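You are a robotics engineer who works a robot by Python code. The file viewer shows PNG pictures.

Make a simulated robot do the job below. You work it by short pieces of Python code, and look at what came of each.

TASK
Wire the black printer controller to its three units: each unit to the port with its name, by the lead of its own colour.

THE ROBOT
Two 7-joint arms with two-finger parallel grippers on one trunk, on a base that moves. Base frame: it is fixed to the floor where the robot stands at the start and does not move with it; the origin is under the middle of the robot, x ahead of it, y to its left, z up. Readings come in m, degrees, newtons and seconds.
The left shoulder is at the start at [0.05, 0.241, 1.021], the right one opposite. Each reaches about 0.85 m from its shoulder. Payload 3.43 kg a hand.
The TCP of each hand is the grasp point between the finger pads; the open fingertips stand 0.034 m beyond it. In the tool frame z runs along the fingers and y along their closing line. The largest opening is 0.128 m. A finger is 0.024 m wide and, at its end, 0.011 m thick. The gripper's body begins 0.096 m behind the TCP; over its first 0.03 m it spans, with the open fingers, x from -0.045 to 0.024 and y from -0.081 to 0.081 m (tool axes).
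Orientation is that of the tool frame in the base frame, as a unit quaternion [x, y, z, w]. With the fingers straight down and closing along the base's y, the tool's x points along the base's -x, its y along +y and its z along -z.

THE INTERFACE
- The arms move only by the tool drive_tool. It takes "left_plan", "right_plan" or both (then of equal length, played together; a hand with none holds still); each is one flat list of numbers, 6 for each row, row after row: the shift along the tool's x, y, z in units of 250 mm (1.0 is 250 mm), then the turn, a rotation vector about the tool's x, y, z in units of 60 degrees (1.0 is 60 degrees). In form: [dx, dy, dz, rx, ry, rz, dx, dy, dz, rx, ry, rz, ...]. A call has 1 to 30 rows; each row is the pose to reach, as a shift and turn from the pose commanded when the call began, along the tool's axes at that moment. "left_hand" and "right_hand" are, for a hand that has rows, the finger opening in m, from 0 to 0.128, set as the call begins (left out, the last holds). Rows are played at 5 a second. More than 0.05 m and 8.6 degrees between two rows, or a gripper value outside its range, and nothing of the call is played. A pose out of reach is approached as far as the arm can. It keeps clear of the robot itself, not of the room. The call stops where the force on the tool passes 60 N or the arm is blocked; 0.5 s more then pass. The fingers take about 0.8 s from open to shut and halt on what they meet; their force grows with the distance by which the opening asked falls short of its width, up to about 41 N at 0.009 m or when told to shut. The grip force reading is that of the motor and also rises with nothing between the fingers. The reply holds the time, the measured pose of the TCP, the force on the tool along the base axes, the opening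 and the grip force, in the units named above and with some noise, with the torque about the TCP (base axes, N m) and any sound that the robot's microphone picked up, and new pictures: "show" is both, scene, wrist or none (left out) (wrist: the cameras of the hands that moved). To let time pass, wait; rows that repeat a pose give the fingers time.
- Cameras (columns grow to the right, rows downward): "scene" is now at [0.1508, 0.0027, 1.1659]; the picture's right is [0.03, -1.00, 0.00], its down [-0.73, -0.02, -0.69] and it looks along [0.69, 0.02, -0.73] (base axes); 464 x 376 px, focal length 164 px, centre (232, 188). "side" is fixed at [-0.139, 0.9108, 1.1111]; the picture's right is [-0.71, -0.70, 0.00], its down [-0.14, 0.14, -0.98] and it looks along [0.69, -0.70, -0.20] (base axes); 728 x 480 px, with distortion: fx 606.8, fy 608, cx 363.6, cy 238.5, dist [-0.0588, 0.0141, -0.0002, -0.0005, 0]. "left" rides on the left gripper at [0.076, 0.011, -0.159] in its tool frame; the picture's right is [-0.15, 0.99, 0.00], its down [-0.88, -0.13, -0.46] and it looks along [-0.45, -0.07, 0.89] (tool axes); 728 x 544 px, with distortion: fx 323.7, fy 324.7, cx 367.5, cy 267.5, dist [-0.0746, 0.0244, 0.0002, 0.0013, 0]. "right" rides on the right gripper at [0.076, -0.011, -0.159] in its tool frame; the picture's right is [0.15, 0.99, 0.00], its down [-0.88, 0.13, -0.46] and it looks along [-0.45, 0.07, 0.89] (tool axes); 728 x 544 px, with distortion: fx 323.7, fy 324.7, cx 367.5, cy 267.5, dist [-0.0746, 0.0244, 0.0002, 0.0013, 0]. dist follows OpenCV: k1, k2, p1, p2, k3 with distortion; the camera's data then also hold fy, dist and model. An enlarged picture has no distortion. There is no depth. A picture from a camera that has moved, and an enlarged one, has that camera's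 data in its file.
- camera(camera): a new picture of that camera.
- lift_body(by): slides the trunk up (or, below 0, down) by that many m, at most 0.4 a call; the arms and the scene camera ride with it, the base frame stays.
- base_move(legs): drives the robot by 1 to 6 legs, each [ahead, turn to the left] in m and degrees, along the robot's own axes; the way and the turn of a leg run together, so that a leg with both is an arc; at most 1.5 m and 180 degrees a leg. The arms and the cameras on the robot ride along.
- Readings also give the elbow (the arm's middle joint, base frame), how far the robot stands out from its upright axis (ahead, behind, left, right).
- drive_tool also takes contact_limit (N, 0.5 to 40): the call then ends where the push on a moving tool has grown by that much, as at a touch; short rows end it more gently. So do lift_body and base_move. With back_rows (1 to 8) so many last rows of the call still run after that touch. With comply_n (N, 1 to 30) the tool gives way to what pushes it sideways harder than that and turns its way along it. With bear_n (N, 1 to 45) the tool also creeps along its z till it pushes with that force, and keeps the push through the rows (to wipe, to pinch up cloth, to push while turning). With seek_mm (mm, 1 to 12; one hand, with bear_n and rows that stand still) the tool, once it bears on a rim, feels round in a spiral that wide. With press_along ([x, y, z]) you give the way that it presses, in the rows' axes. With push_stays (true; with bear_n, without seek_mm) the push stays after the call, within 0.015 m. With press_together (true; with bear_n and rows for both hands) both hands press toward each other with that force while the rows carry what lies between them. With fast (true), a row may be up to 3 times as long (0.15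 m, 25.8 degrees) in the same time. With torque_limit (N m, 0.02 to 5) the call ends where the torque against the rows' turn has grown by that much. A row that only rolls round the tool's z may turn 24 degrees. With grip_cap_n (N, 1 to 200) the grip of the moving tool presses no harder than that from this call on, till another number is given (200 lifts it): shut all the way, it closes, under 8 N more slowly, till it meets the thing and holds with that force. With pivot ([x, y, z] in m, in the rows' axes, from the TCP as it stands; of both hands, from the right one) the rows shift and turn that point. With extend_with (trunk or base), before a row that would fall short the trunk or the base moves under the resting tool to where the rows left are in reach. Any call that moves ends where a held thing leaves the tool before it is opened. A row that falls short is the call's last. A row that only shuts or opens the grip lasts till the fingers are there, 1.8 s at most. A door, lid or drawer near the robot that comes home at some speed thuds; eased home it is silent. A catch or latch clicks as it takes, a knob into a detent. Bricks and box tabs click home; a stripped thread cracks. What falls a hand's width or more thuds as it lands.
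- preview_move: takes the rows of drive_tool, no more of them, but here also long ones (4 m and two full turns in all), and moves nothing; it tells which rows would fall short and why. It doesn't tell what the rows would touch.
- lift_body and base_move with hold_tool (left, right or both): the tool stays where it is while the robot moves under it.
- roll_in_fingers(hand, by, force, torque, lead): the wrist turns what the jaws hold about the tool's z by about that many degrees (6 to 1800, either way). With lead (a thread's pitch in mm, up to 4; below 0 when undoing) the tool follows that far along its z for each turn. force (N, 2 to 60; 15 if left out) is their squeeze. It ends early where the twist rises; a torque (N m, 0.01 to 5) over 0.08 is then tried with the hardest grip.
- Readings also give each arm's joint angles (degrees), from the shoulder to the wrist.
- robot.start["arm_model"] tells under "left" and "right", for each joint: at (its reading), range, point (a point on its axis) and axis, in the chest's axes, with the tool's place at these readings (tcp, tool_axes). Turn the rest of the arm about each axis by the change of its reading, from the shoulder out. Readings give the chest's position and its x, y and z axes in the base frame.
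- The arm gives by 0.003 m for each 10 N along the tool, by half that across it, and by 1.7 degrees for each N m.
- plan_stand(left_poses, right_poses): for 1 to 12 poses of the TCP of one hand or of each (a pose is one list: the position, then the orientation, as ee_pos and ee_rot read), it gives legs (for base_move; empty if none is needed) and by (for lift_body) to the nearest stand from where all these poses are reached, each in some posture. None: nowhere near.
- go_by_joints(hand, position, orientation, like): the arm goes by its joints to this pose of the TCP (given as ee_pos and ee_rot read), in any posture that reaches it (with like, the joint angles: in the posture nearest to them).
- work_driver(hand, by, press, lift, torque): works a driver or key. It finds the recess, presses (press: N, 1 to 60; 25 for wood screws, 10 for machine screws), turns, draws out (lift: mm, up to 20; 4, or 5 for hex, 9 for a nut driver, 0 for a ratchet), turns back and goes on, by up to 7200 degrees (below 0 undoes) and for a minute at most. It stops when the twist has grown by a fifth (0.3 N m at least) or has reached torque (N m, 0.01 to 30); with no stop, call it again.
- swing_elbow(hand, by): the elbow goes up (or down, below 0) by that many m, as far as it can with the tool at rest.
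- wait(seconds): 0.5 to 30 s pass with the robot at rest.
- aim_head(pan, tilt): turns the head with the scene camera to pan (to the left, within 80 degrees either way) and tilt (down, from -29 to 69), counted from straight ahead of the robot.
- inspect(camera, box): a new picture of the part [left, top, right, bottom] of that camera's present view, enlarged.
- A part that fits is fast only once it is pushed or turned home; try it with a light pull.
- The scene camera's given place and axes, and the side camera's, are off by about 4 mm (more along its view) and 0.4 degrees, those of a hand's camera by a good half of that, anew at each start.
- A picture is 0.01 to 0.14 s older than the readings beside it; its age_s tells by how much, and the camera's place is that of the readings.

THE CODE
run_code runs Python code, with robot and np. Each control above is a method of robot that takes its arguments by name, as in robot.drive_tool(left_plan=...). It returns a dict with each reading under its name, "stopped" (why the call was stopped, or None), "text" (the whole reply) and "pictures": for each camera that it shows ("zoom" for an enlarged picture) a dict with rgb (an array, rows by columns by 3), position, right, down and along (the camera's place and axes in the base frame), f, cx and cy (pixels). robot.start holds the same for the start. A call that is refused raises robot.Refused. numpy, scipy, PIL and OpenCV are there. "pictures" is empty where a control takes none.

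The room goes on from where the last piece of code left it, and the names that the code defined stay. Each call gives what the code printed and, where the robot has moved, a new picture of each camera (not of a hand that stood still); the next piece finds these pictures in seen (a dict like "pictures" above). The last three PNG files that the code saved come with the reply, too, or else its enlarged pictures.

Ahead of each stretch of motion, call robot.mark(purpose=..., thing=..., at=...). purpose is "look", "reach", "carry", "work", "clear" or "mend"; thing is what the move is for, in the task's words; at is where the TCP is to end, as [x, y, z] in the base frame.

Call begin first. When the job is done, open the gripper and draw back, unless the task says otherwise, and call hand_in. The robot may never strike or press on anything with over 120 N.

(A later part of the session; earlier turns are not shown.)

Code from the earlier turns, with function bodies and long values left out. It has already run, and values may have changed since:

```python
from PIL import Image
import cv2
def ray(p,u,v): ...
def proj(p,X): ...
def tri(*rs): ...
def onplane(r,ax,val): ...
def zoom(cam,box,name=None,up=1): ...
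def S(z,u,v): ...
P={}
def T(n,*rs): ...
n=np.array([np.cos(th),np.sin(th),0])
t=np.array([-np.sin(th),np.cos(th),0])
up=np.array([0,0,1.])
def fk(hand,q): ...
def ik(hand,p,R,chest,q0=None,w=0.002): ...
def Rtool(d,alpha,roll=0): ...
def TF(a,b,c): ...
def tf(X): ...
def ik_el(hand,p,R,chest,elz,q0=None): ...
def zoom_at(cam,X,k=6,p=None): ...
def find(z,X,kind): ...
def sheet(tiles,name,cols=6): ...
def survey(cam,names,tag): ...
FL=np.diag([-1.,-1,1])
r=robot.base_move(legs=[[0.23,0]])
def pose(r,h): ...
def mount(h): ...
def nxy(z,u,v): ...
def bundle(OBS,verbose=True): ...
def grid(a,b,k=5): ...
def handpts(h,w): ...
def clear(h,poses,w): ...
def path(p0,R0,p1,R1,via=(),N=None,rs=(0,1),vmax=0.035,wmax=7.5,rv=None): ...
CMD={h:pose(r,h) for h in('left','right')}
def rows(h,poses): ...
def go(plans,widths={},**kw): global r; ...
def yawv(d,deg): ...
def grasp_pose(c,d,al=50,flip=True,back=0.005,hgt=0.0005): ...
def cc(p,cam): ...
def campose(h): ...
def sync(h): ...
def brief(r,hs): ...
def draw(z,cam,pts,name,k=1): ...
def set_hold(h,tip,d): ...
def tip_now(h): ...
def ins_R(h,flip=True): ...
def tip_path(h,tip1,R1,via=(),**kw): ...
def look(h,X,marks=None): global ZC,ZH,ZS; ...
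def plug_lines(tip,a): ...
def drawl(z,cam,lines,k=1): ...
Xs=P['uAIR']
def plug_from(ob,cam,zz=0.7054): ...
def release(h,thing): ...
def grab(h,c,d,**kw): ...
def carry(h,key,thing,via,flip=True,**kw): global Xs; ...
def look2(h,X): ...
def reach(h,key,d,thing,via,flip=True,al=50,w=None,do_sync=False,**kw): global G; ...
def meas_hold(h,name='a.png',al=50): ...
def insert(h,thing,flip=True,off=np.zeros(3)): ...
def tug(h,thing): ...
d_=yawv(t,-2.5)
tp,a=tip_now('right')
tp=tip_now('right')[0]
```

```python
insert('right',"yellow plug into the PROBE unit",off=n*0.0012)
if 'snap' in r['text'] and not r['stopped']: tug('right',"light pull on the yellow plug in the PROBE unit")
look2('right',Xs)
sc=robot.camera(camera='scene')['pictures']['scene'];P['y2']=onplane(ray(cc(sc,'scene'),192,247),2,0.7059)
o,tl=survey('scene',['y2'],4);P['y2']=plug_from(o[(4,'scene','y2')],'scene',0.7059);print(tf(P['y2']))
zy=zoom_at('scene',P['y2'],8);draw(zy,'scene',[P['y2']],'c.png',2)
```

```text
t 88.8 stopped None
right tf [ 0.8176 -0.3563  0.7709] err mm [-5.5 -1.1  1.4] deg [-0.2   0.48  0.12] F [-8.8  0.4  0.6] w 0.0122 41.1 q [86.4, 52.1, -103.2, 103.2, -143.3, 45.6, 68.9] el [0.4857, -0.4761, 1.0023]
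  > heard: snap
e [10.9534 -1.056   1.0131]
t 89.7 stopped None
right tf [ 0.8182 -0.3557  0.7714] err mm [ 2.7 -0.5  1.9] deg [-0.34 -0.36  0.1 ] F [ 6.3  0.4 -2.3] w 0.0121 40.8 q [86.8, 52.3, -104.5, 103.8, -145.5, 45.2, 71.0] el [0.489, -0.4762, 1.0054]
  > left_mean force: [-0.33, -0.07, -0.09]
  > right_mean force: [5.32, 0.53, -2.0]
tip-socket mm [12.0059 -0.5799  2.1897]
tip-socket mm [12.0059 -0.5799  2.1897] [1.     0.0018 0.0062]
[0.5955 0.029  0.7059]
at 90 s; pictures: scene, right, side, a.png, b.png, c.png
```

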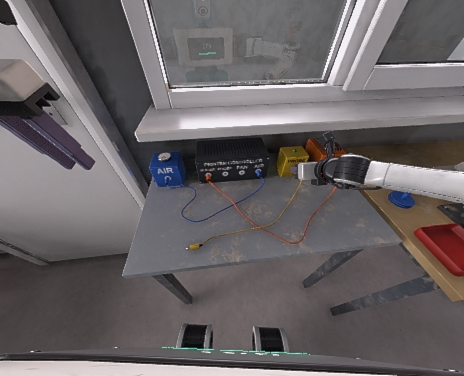

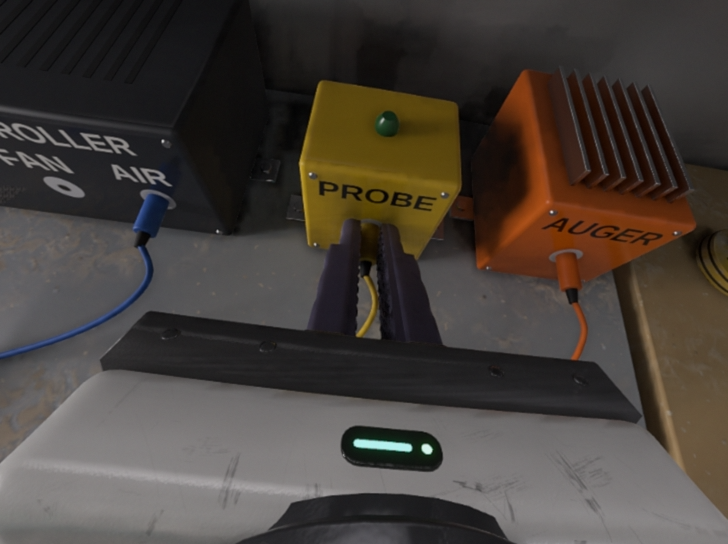

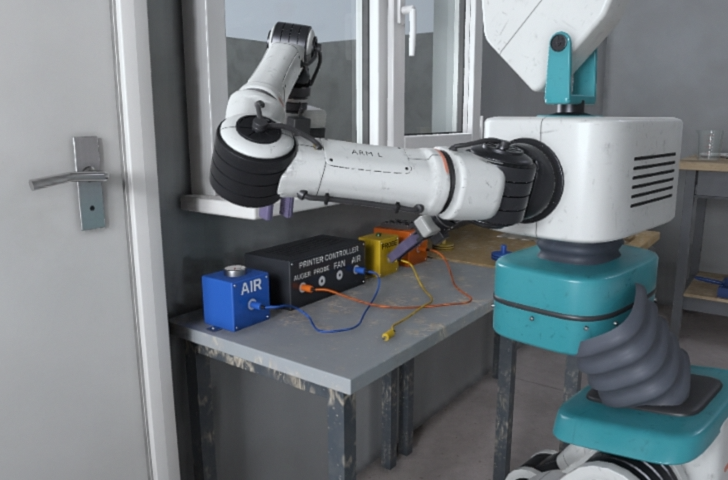

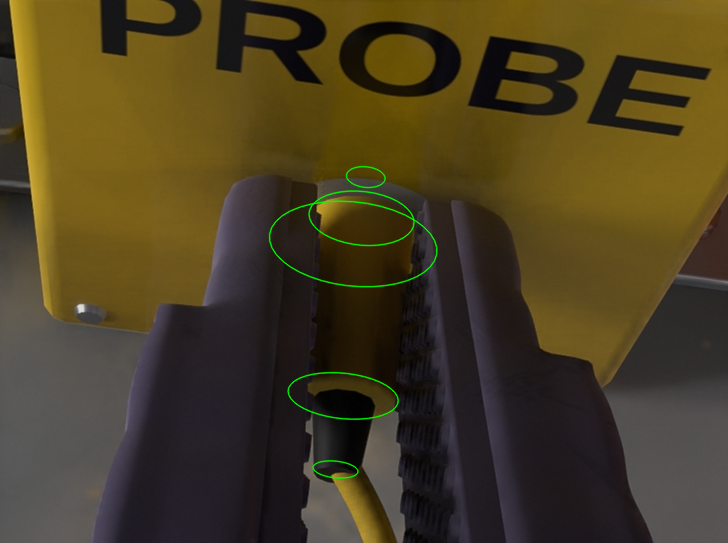

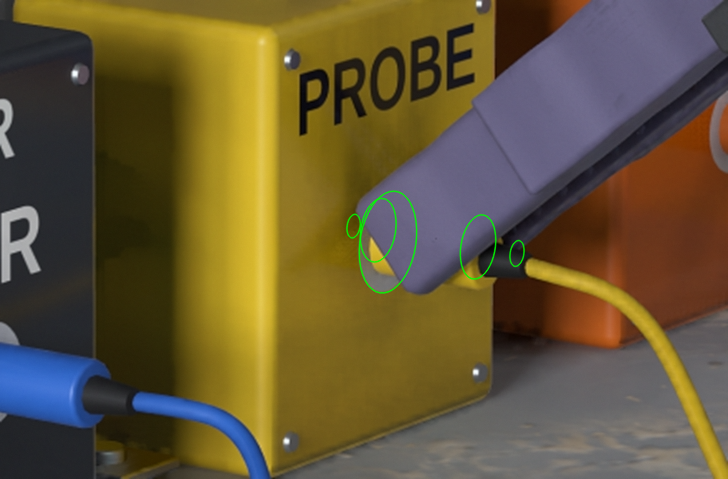

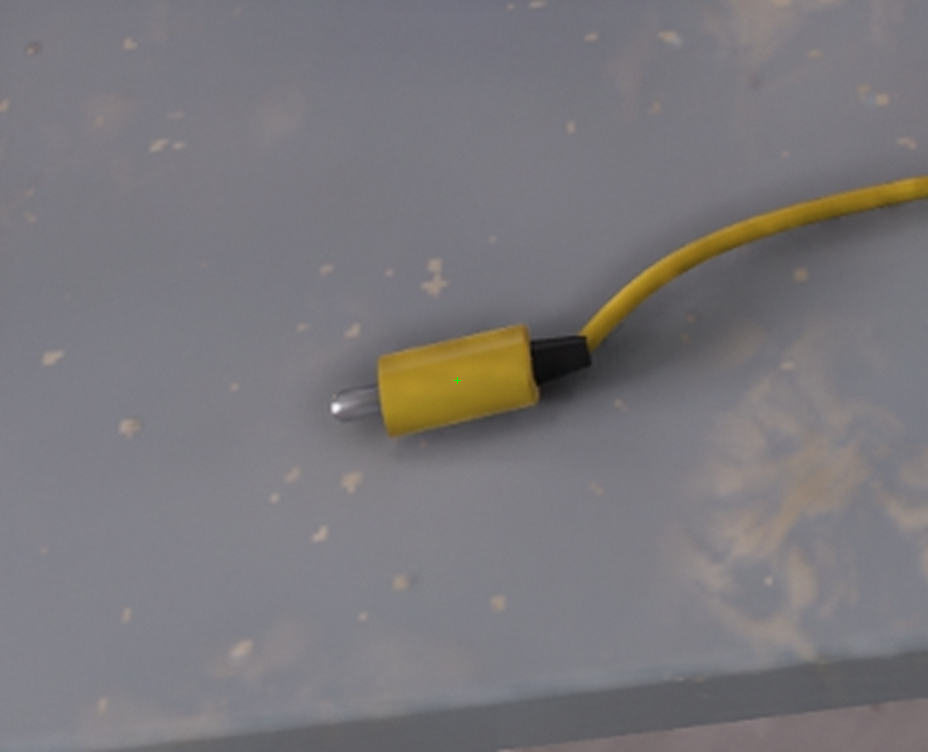

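```python
cz=cc(zy,'scene');d_=onplane(S(cz,331,407),2,0.7059)-onplane(S(cz,589,351),2,0.7059);d_/=np.linalg.norm(d_);print(tf(d_))
release('right',"yellow plug in the PROBE unit")
Image.fromarray(zoom_at('side',P['uPROBE'],10)['rgb']).save('b.png')
reach('right','y2',d_,'yellow lead, second plug',[TF(0.69,-0.31,0.85)],vmax=0.038)
```

```text
[-0.1091  0.994   0.    ]
t 91.3 stopped None
right tf [ 0.793  -0.356   0.7953] err mm [-2.1 -0.8 -2.1] deg [-0.13 -0.14  0.18] F [-0.  -0.2  0. ] w 0.0281 0.0 q [89.3, 56.5, -103.3, 110.6, -143.0, 48.8, 69.5] el [0.4692, -0.491, 1.0138]
20 {('fing', 'probe'): (np.float64(0.0309), 0)}
every row is in reach
t 95.6 stopped None
right tf [0.5981 0.0046 0.7516] err mm [ 0.1 -1.2 -0. ] deg [-0.06  0.1   0.27] F [-0.1  0.  -0.3] w 0.0281 0.0 q [81.4, 27.1, -102.0, 104.8, -66.8, 34.8, -46.5] el [0.5646, -0.3695, 0.9773]
(9, 'right', 'y2') [0.5957 0.0305 0.7054] [0.5955 0.029  0.7059]
at 96 s; pictures: scene, right, side, b.png, a.png
```

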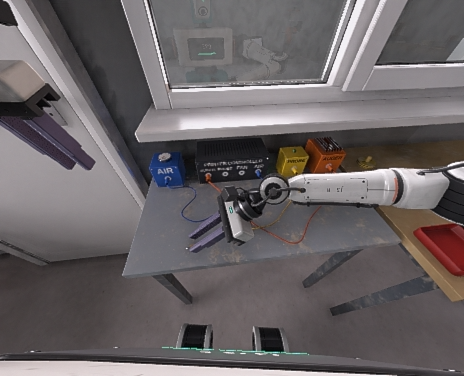

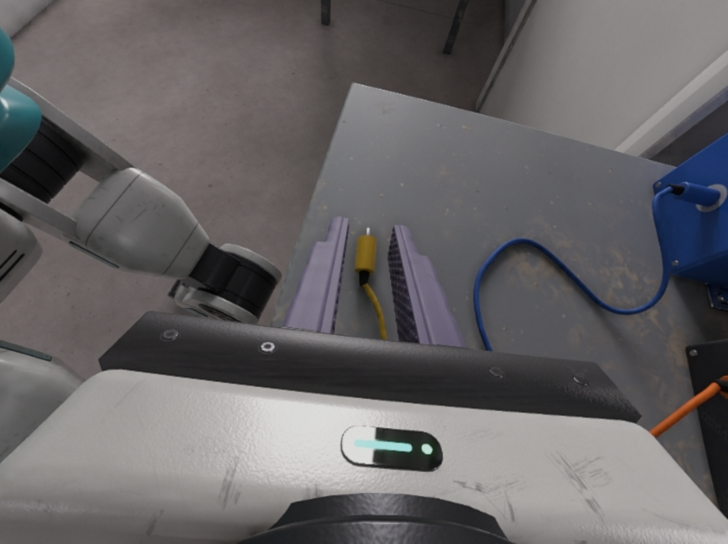

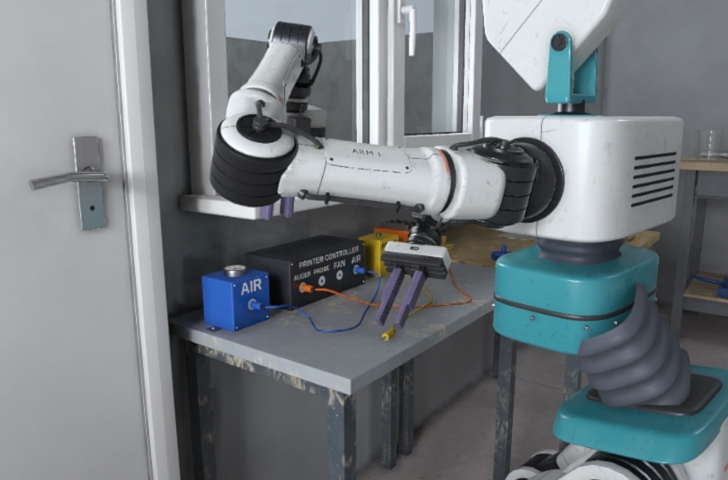

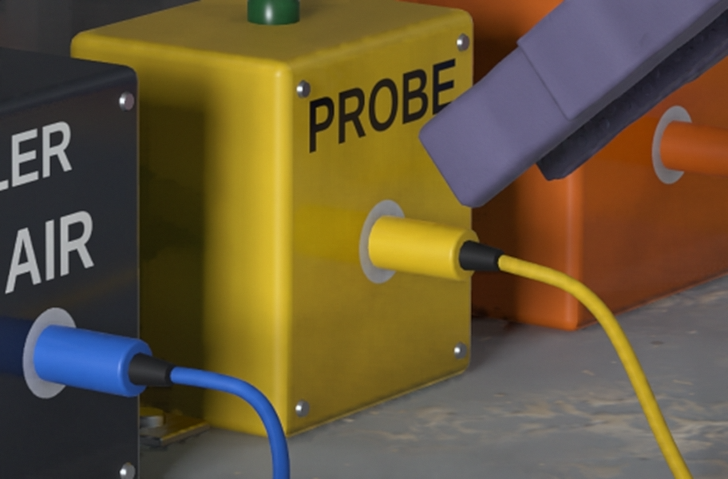

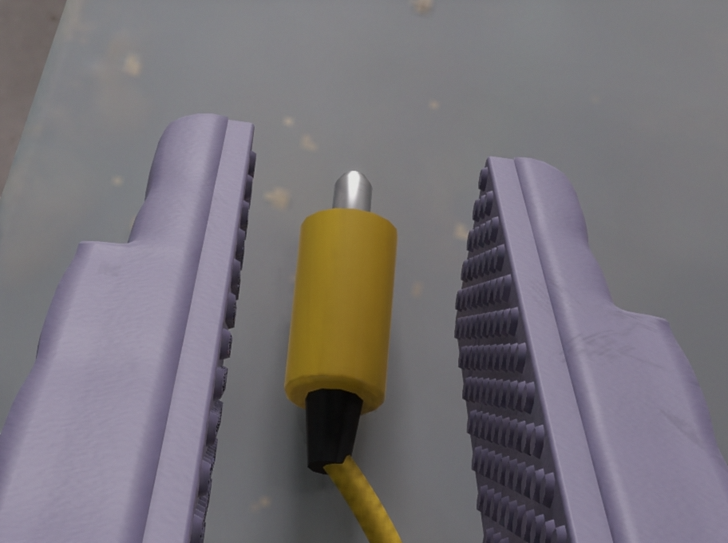

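```python
if grab('right',TF(0.5956,0.0298,0.7059),d_,back=0.0058,hgt=0.0024): meas_hold('right')
Image.fromarray(drawl(zoom_at('side',P['y2'],12),'side',plug_lines(*tip_now('right')))).save('b.png')
```

```text
t 97.0 stopped None
right tf [0.5988 0.0059 0.7316] err mm [ 0.6  0.1 -0. ] deg [-0.03 -0.19 -0.07] F [-0.9 -1.5  2.6] w 0.0282 0.8 q [79.2, 26.7, -103.0, 103.7, -68.4, 33.1, -47.5] el [0.5637, -0.3647, 0.9634]
t 98.4 stopped None
right tf [0.5962 0.0051 0.7319] err mm [-2.1 -0.7  0.6] deg [ 0.19  0.17 -0.01] F [-0.9 -1.3  2.2] w 0.0123 40.9 q [79.0, 26.8, -102.9, 103.8, -68.3, 33.2, -47.7] el [0.5627, -0.3629, 0.9635]
  > left_mean force: [-0.46, 0.05, -0.11]
  > right_mean force: [-0.55, -1.19, 2.8]
front ahead of low corner 0.01929999999999997
(array([ 0.0098, -0.    ,  0.0529]), array([0.6428, 0.    , 0.766 ]))
at 98 s; pictures: scene, right, side, a.png, b.png
```

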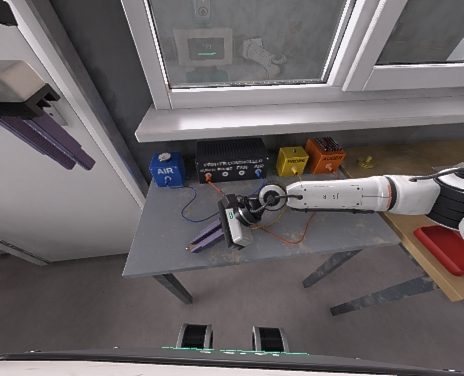

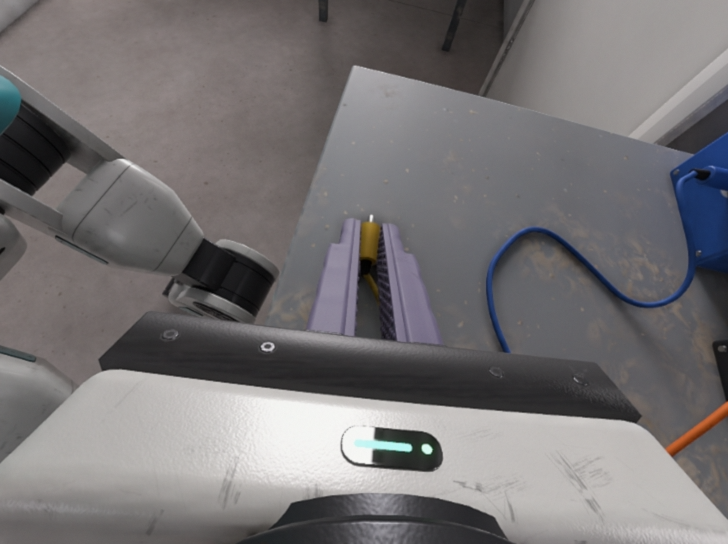

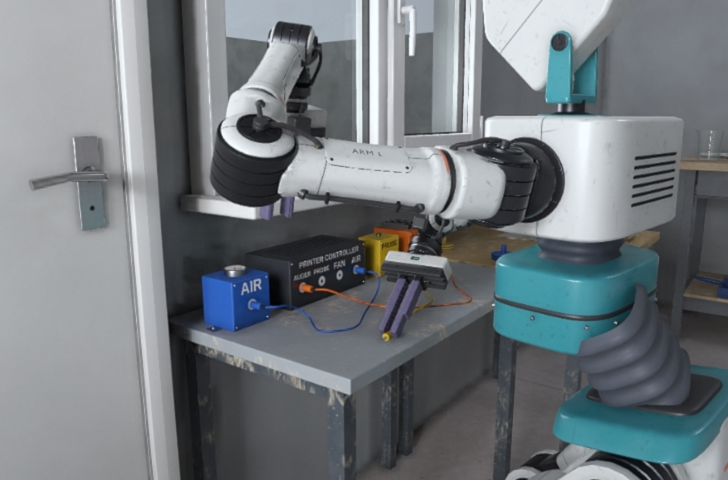

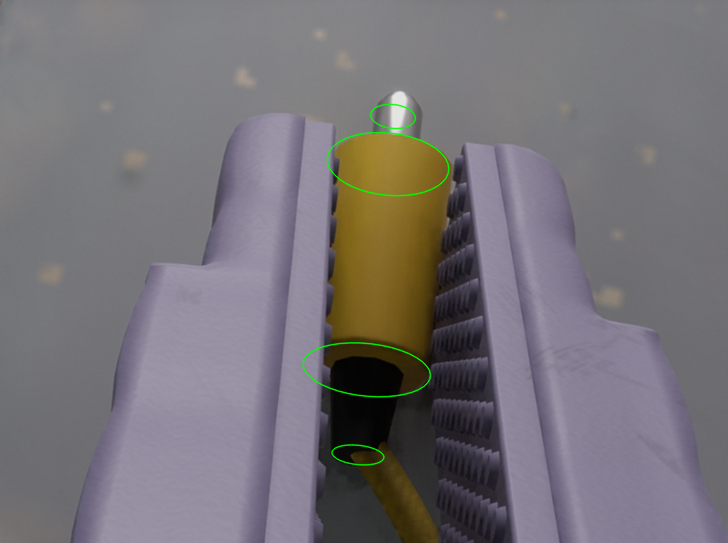

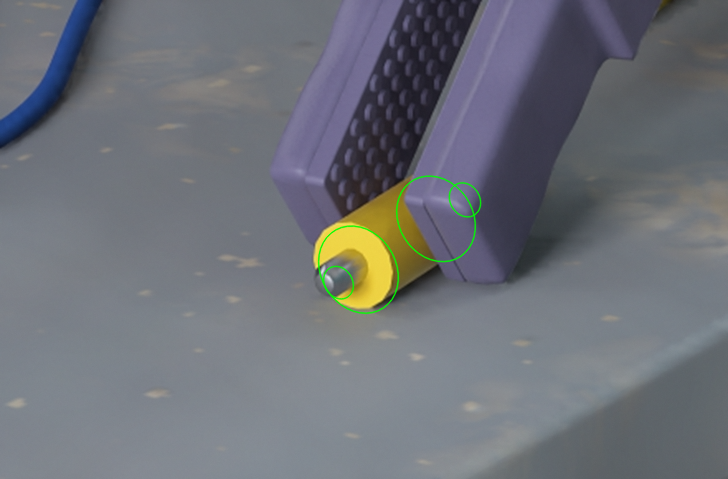

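```python
tp,a=tip_now('right');set_hold('right',tp+up*0.0005+campose('right')[1][:,1]*0.0005,a);tp=tip_now('right')[0]
carry('right','cPROBE',"yellow lead, second plug to the controller's PROBE port",[tp+up*0.08,TF(0.72,-0.085,0.80),P['cPROBE']-n*0.04+up*0.025])
```

```text
19 {('fing', 'ctrl'): (np.float64(0.021), 18)}
every row is in reach
t 102.6 stopped None
right tf [ 0.7985 -0.0825  0.7703] err mm [-0.5  0.1  0.8] deg [-0.36 -0.05 -0.18] F [-0.5  0.4 -0.6] w 0.0123 40.9 q [78.2, 11.9, -95.5, 97.3, -152.9, 77.3, 87.1] el [0.5849, -0.2868, 0.9594]
tip-socket mm [-7.4681 -0.1771  0.8092] [ 1.     -0.0031  0.0009]
at 103 s; pictures: scene, right, side, a.png, b.png, c.png
```

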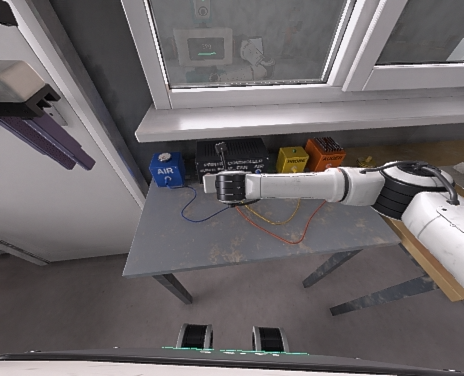

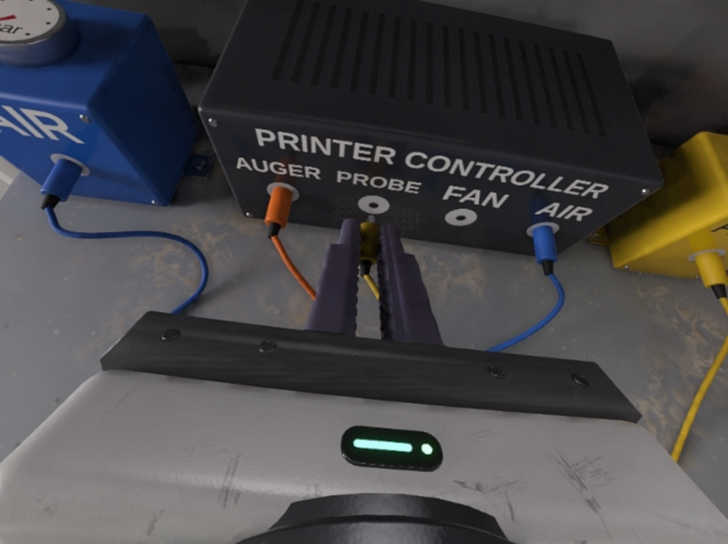

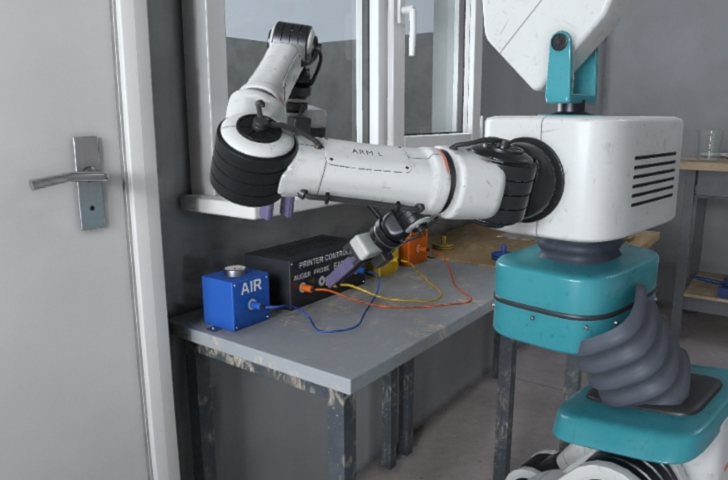

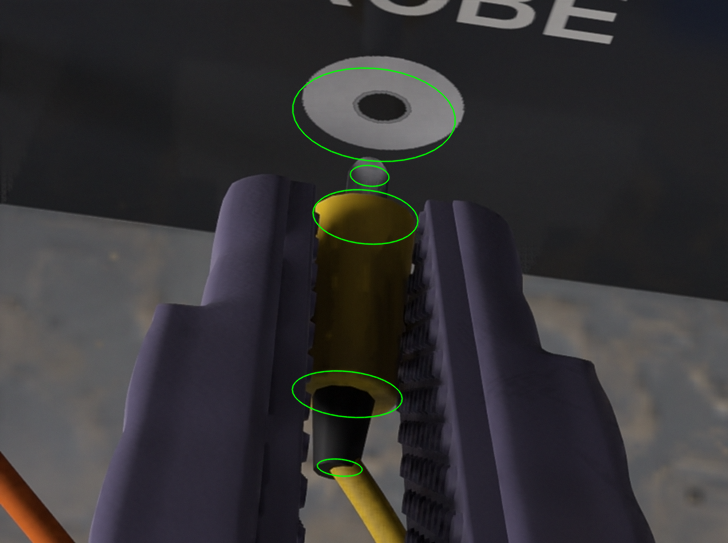

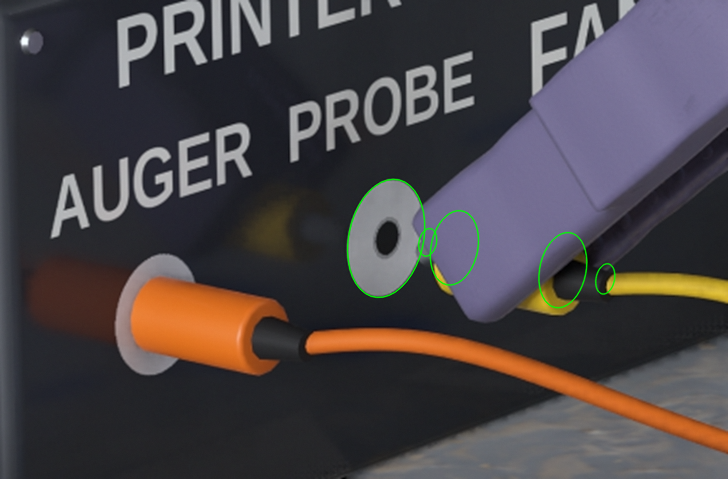

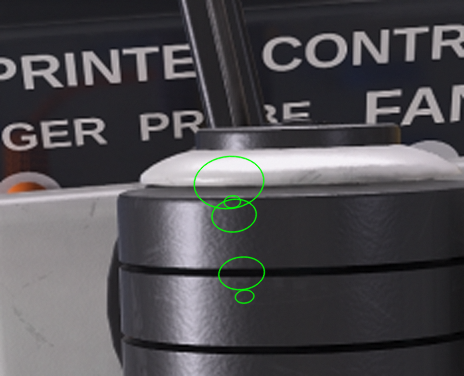

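```python
insert('right',"yellow plug into the controller's PROBE port",off=up*0.0012-t*0.0009+n*0.0008)
if 'snap' in r['text'] and not r['stopped']: tug('right',"light pull on the yellow plug in the PROBE port")
look2('right',Xs)
```

```text
t 104.7 stopped None
right tf [ 0.8185 -0.0829  0.771 ] err mm [-3.9  0.7  0.3] deg [ 0.03  0.77 -0.19] F [-12.3  -2.7   1.5] w 0.0123 41.0 q [78.4, 11.0, -94.5, 92.7, -151.0, 74.3, 84.4] el [0.5832, -0.284, 0.9617]
  > heard: snap
e [12.0722 -0.3279  0.8248]
t 105.6 stopped None
right tf [ 0.8168 -0.0829  0.7696] err mm [ 3.5  0.7 -1.1] deg [ 0.29 -0.23 -0.11] F [ 3.7  1.2 -1. ] w 0.0123 41.2 q [78.0, 11.4, -94.7, 93.6, -152.6, 74.3, 85.3] el [0.5849, -0.2874, 0.9561]
  > left_mean force: [0.34, -0.22, -0.24]
  > right_mean force: [3.3, 0.91, -1.41]
tip-socket mm [10.907  -0.1872  0.2598]
tip-socket mm [10.907  -0.1872  0.2598] [ 1.     -0.0019  0.0041]
at 106 s; pictures: scene, right, side, a.png, b.png, c.png
```

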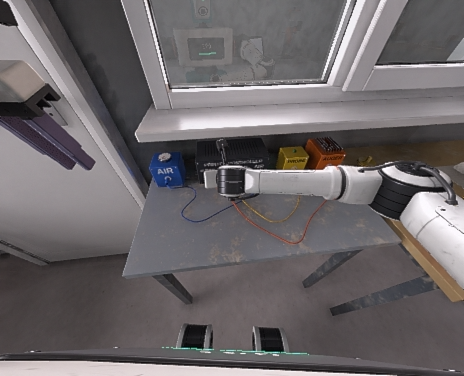

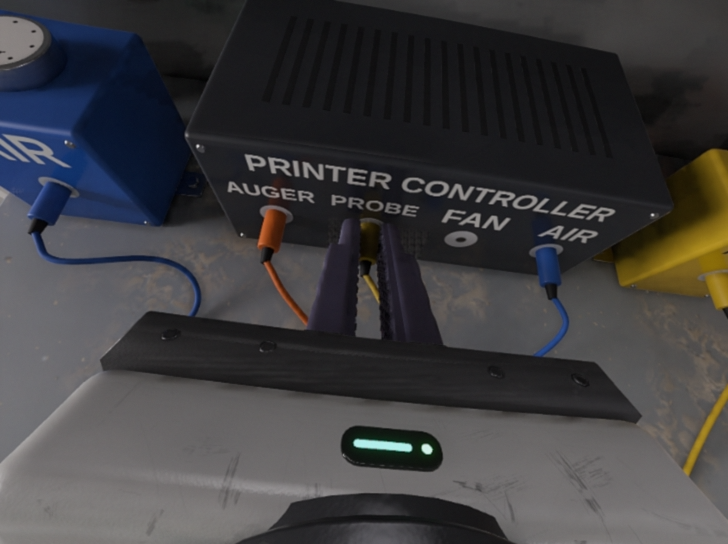

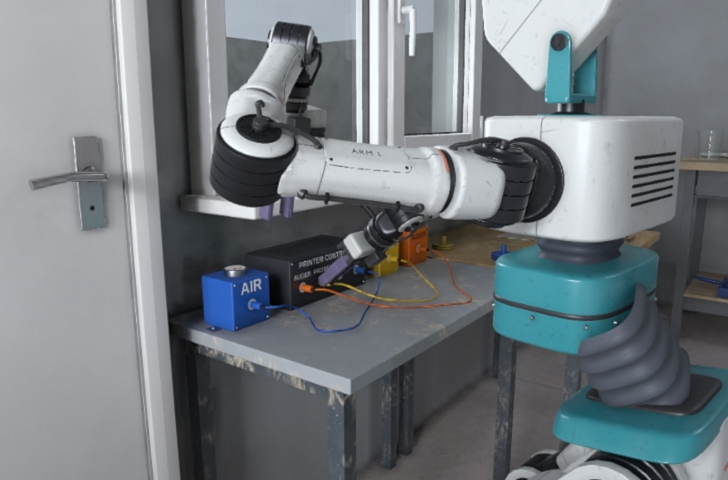

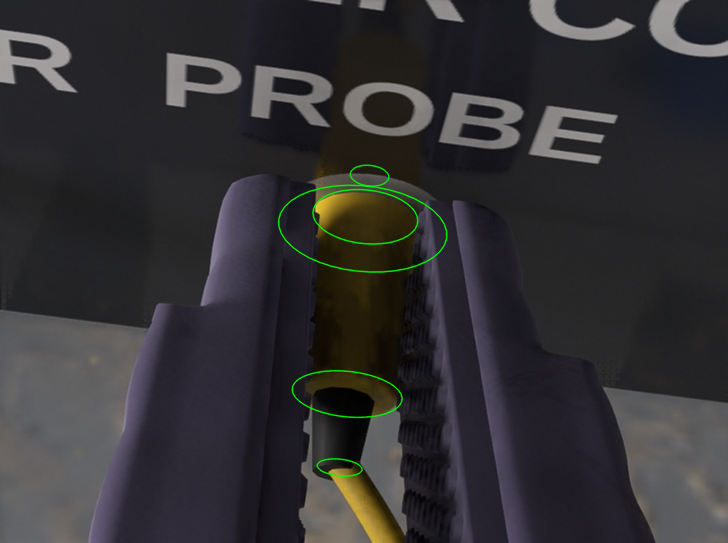

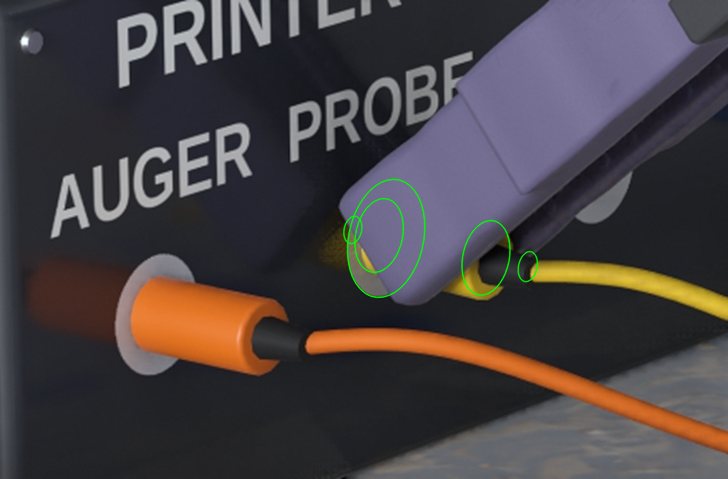

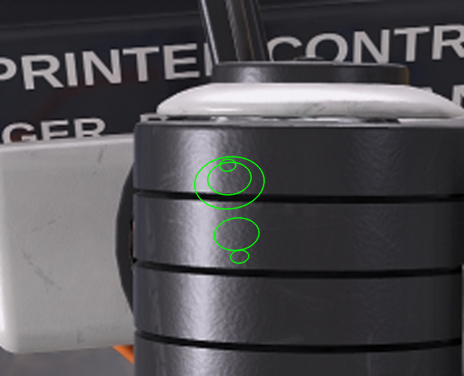

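```python
p,R=CMD['right'];p0=p+n*0.0015;park=np.array([0.66,-0.16,0.95]);Rp=Rtool(n,20)@FL
ps=[(p0,R)]*3+path(p0,R,park,Rp,via=[p0+up*0.07-n*0.055,TF(0.68,-0.14,0.86)],rs=(0.25,1))
cl=clear('right',ps[4:],0.04);print(len(ps),cl);pv=robot.preview_move(right_plan=rows('right',ps))['text'];print(pv)
if pv.startswith('every') and all(v[0]>0.02 for k_,v in cl.items() if k_[0]!='fing'):
    robot.mark(purpose='clear',thing="yellow plug in the controller's PROBE port",at=park.tolist())
    go({'right':ps},{'right':0.036})
    tl=[]
    for k_ in['uAIR','cAUGER','cPROBE','cAIR','uPROBE','uAUGER']:
        tl.append(cv2.resize(drawl(zoom_at('side',P[k_]-n*0.015,20),'side',plug_lines(P[k_]+n*0.0092,n)[1:3]),(485,320)))
    sheet(tl,'a.png',3)
    zoom('side',[180,200,490,390],'b.png');zoom('scene',[135,115,365,270],'c.png',2)
```

```text
16 {('fing', 'ctrl'): (np.float64(0.0215), 0)}
every row is in reach
t 109.3 stopped None
right tf [ 0.631  -0.253   0.9456] err mm [ 0.6 -0.5 -4.4] deg [ 0.22 -0.18  0.16] F [-0.3 -0.7  0.3] w 0.0368 0.0 q [99.2, 44.9, -70.5, 121.0, -89.6, 101.0, 66.9] el [0.514, -0.4469, 1.0666]
at 109 s; pictures: scene, right, side, a.png, b.png, c.png
```

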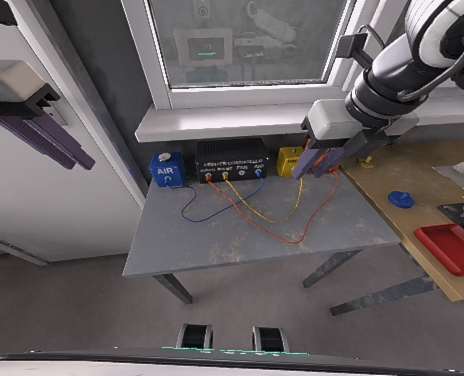

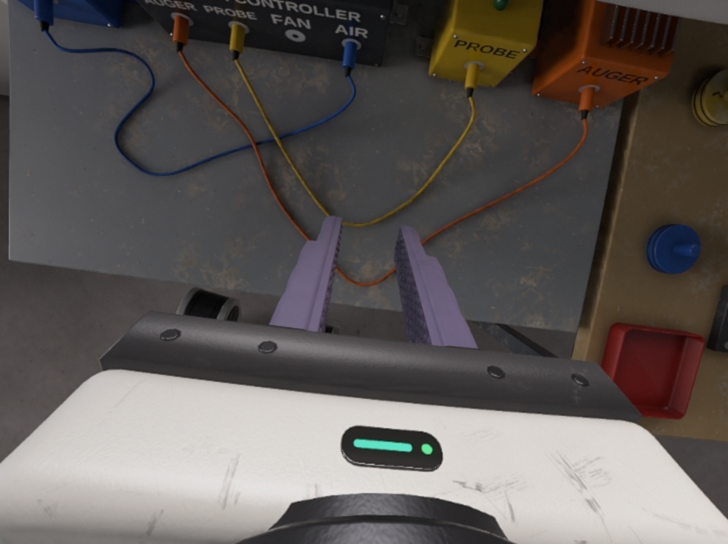

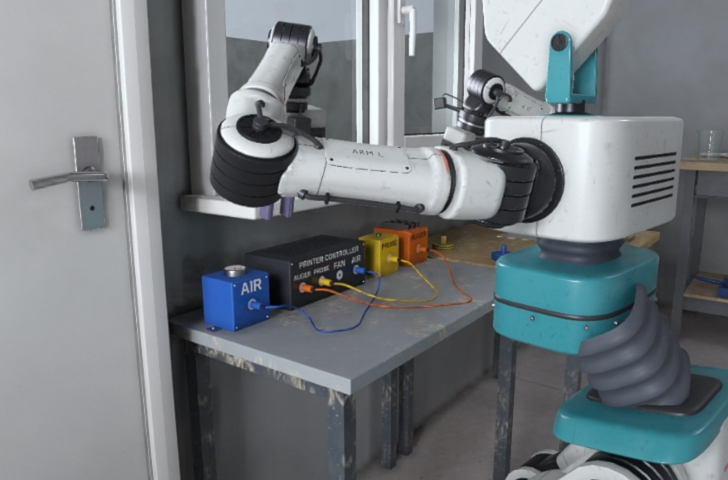

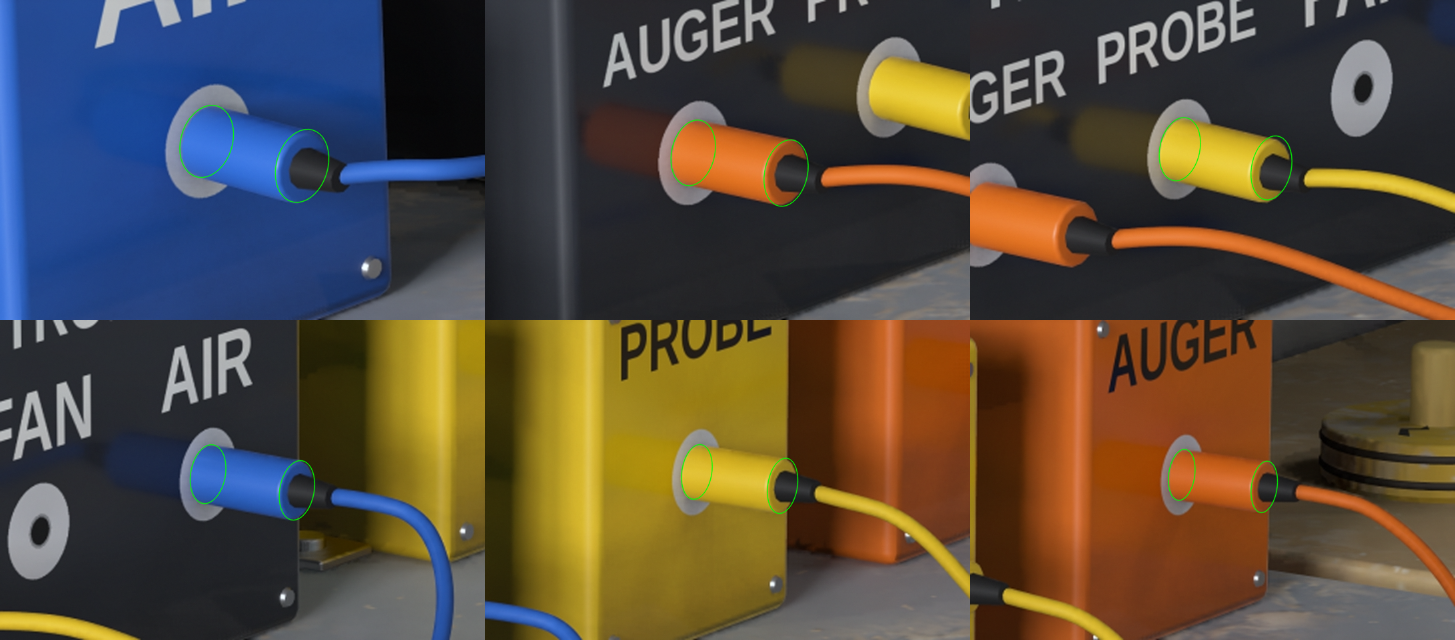

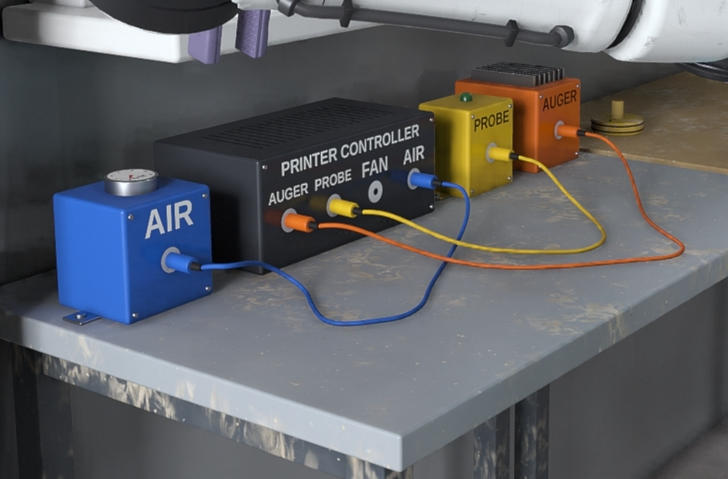

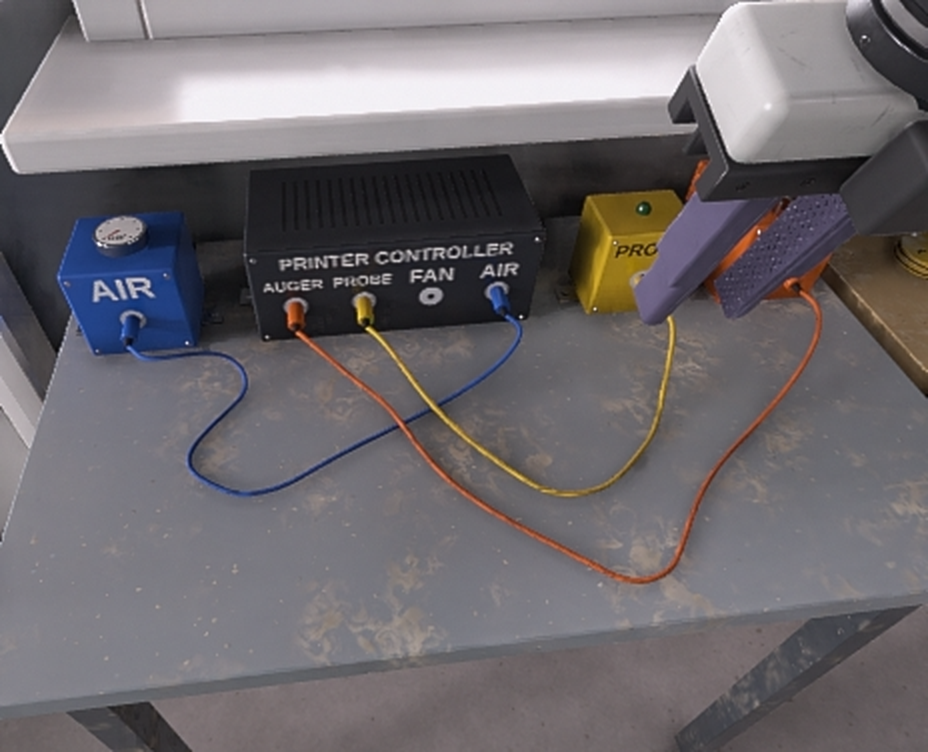

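Request:
hand_in()

```text
Handed in.
```

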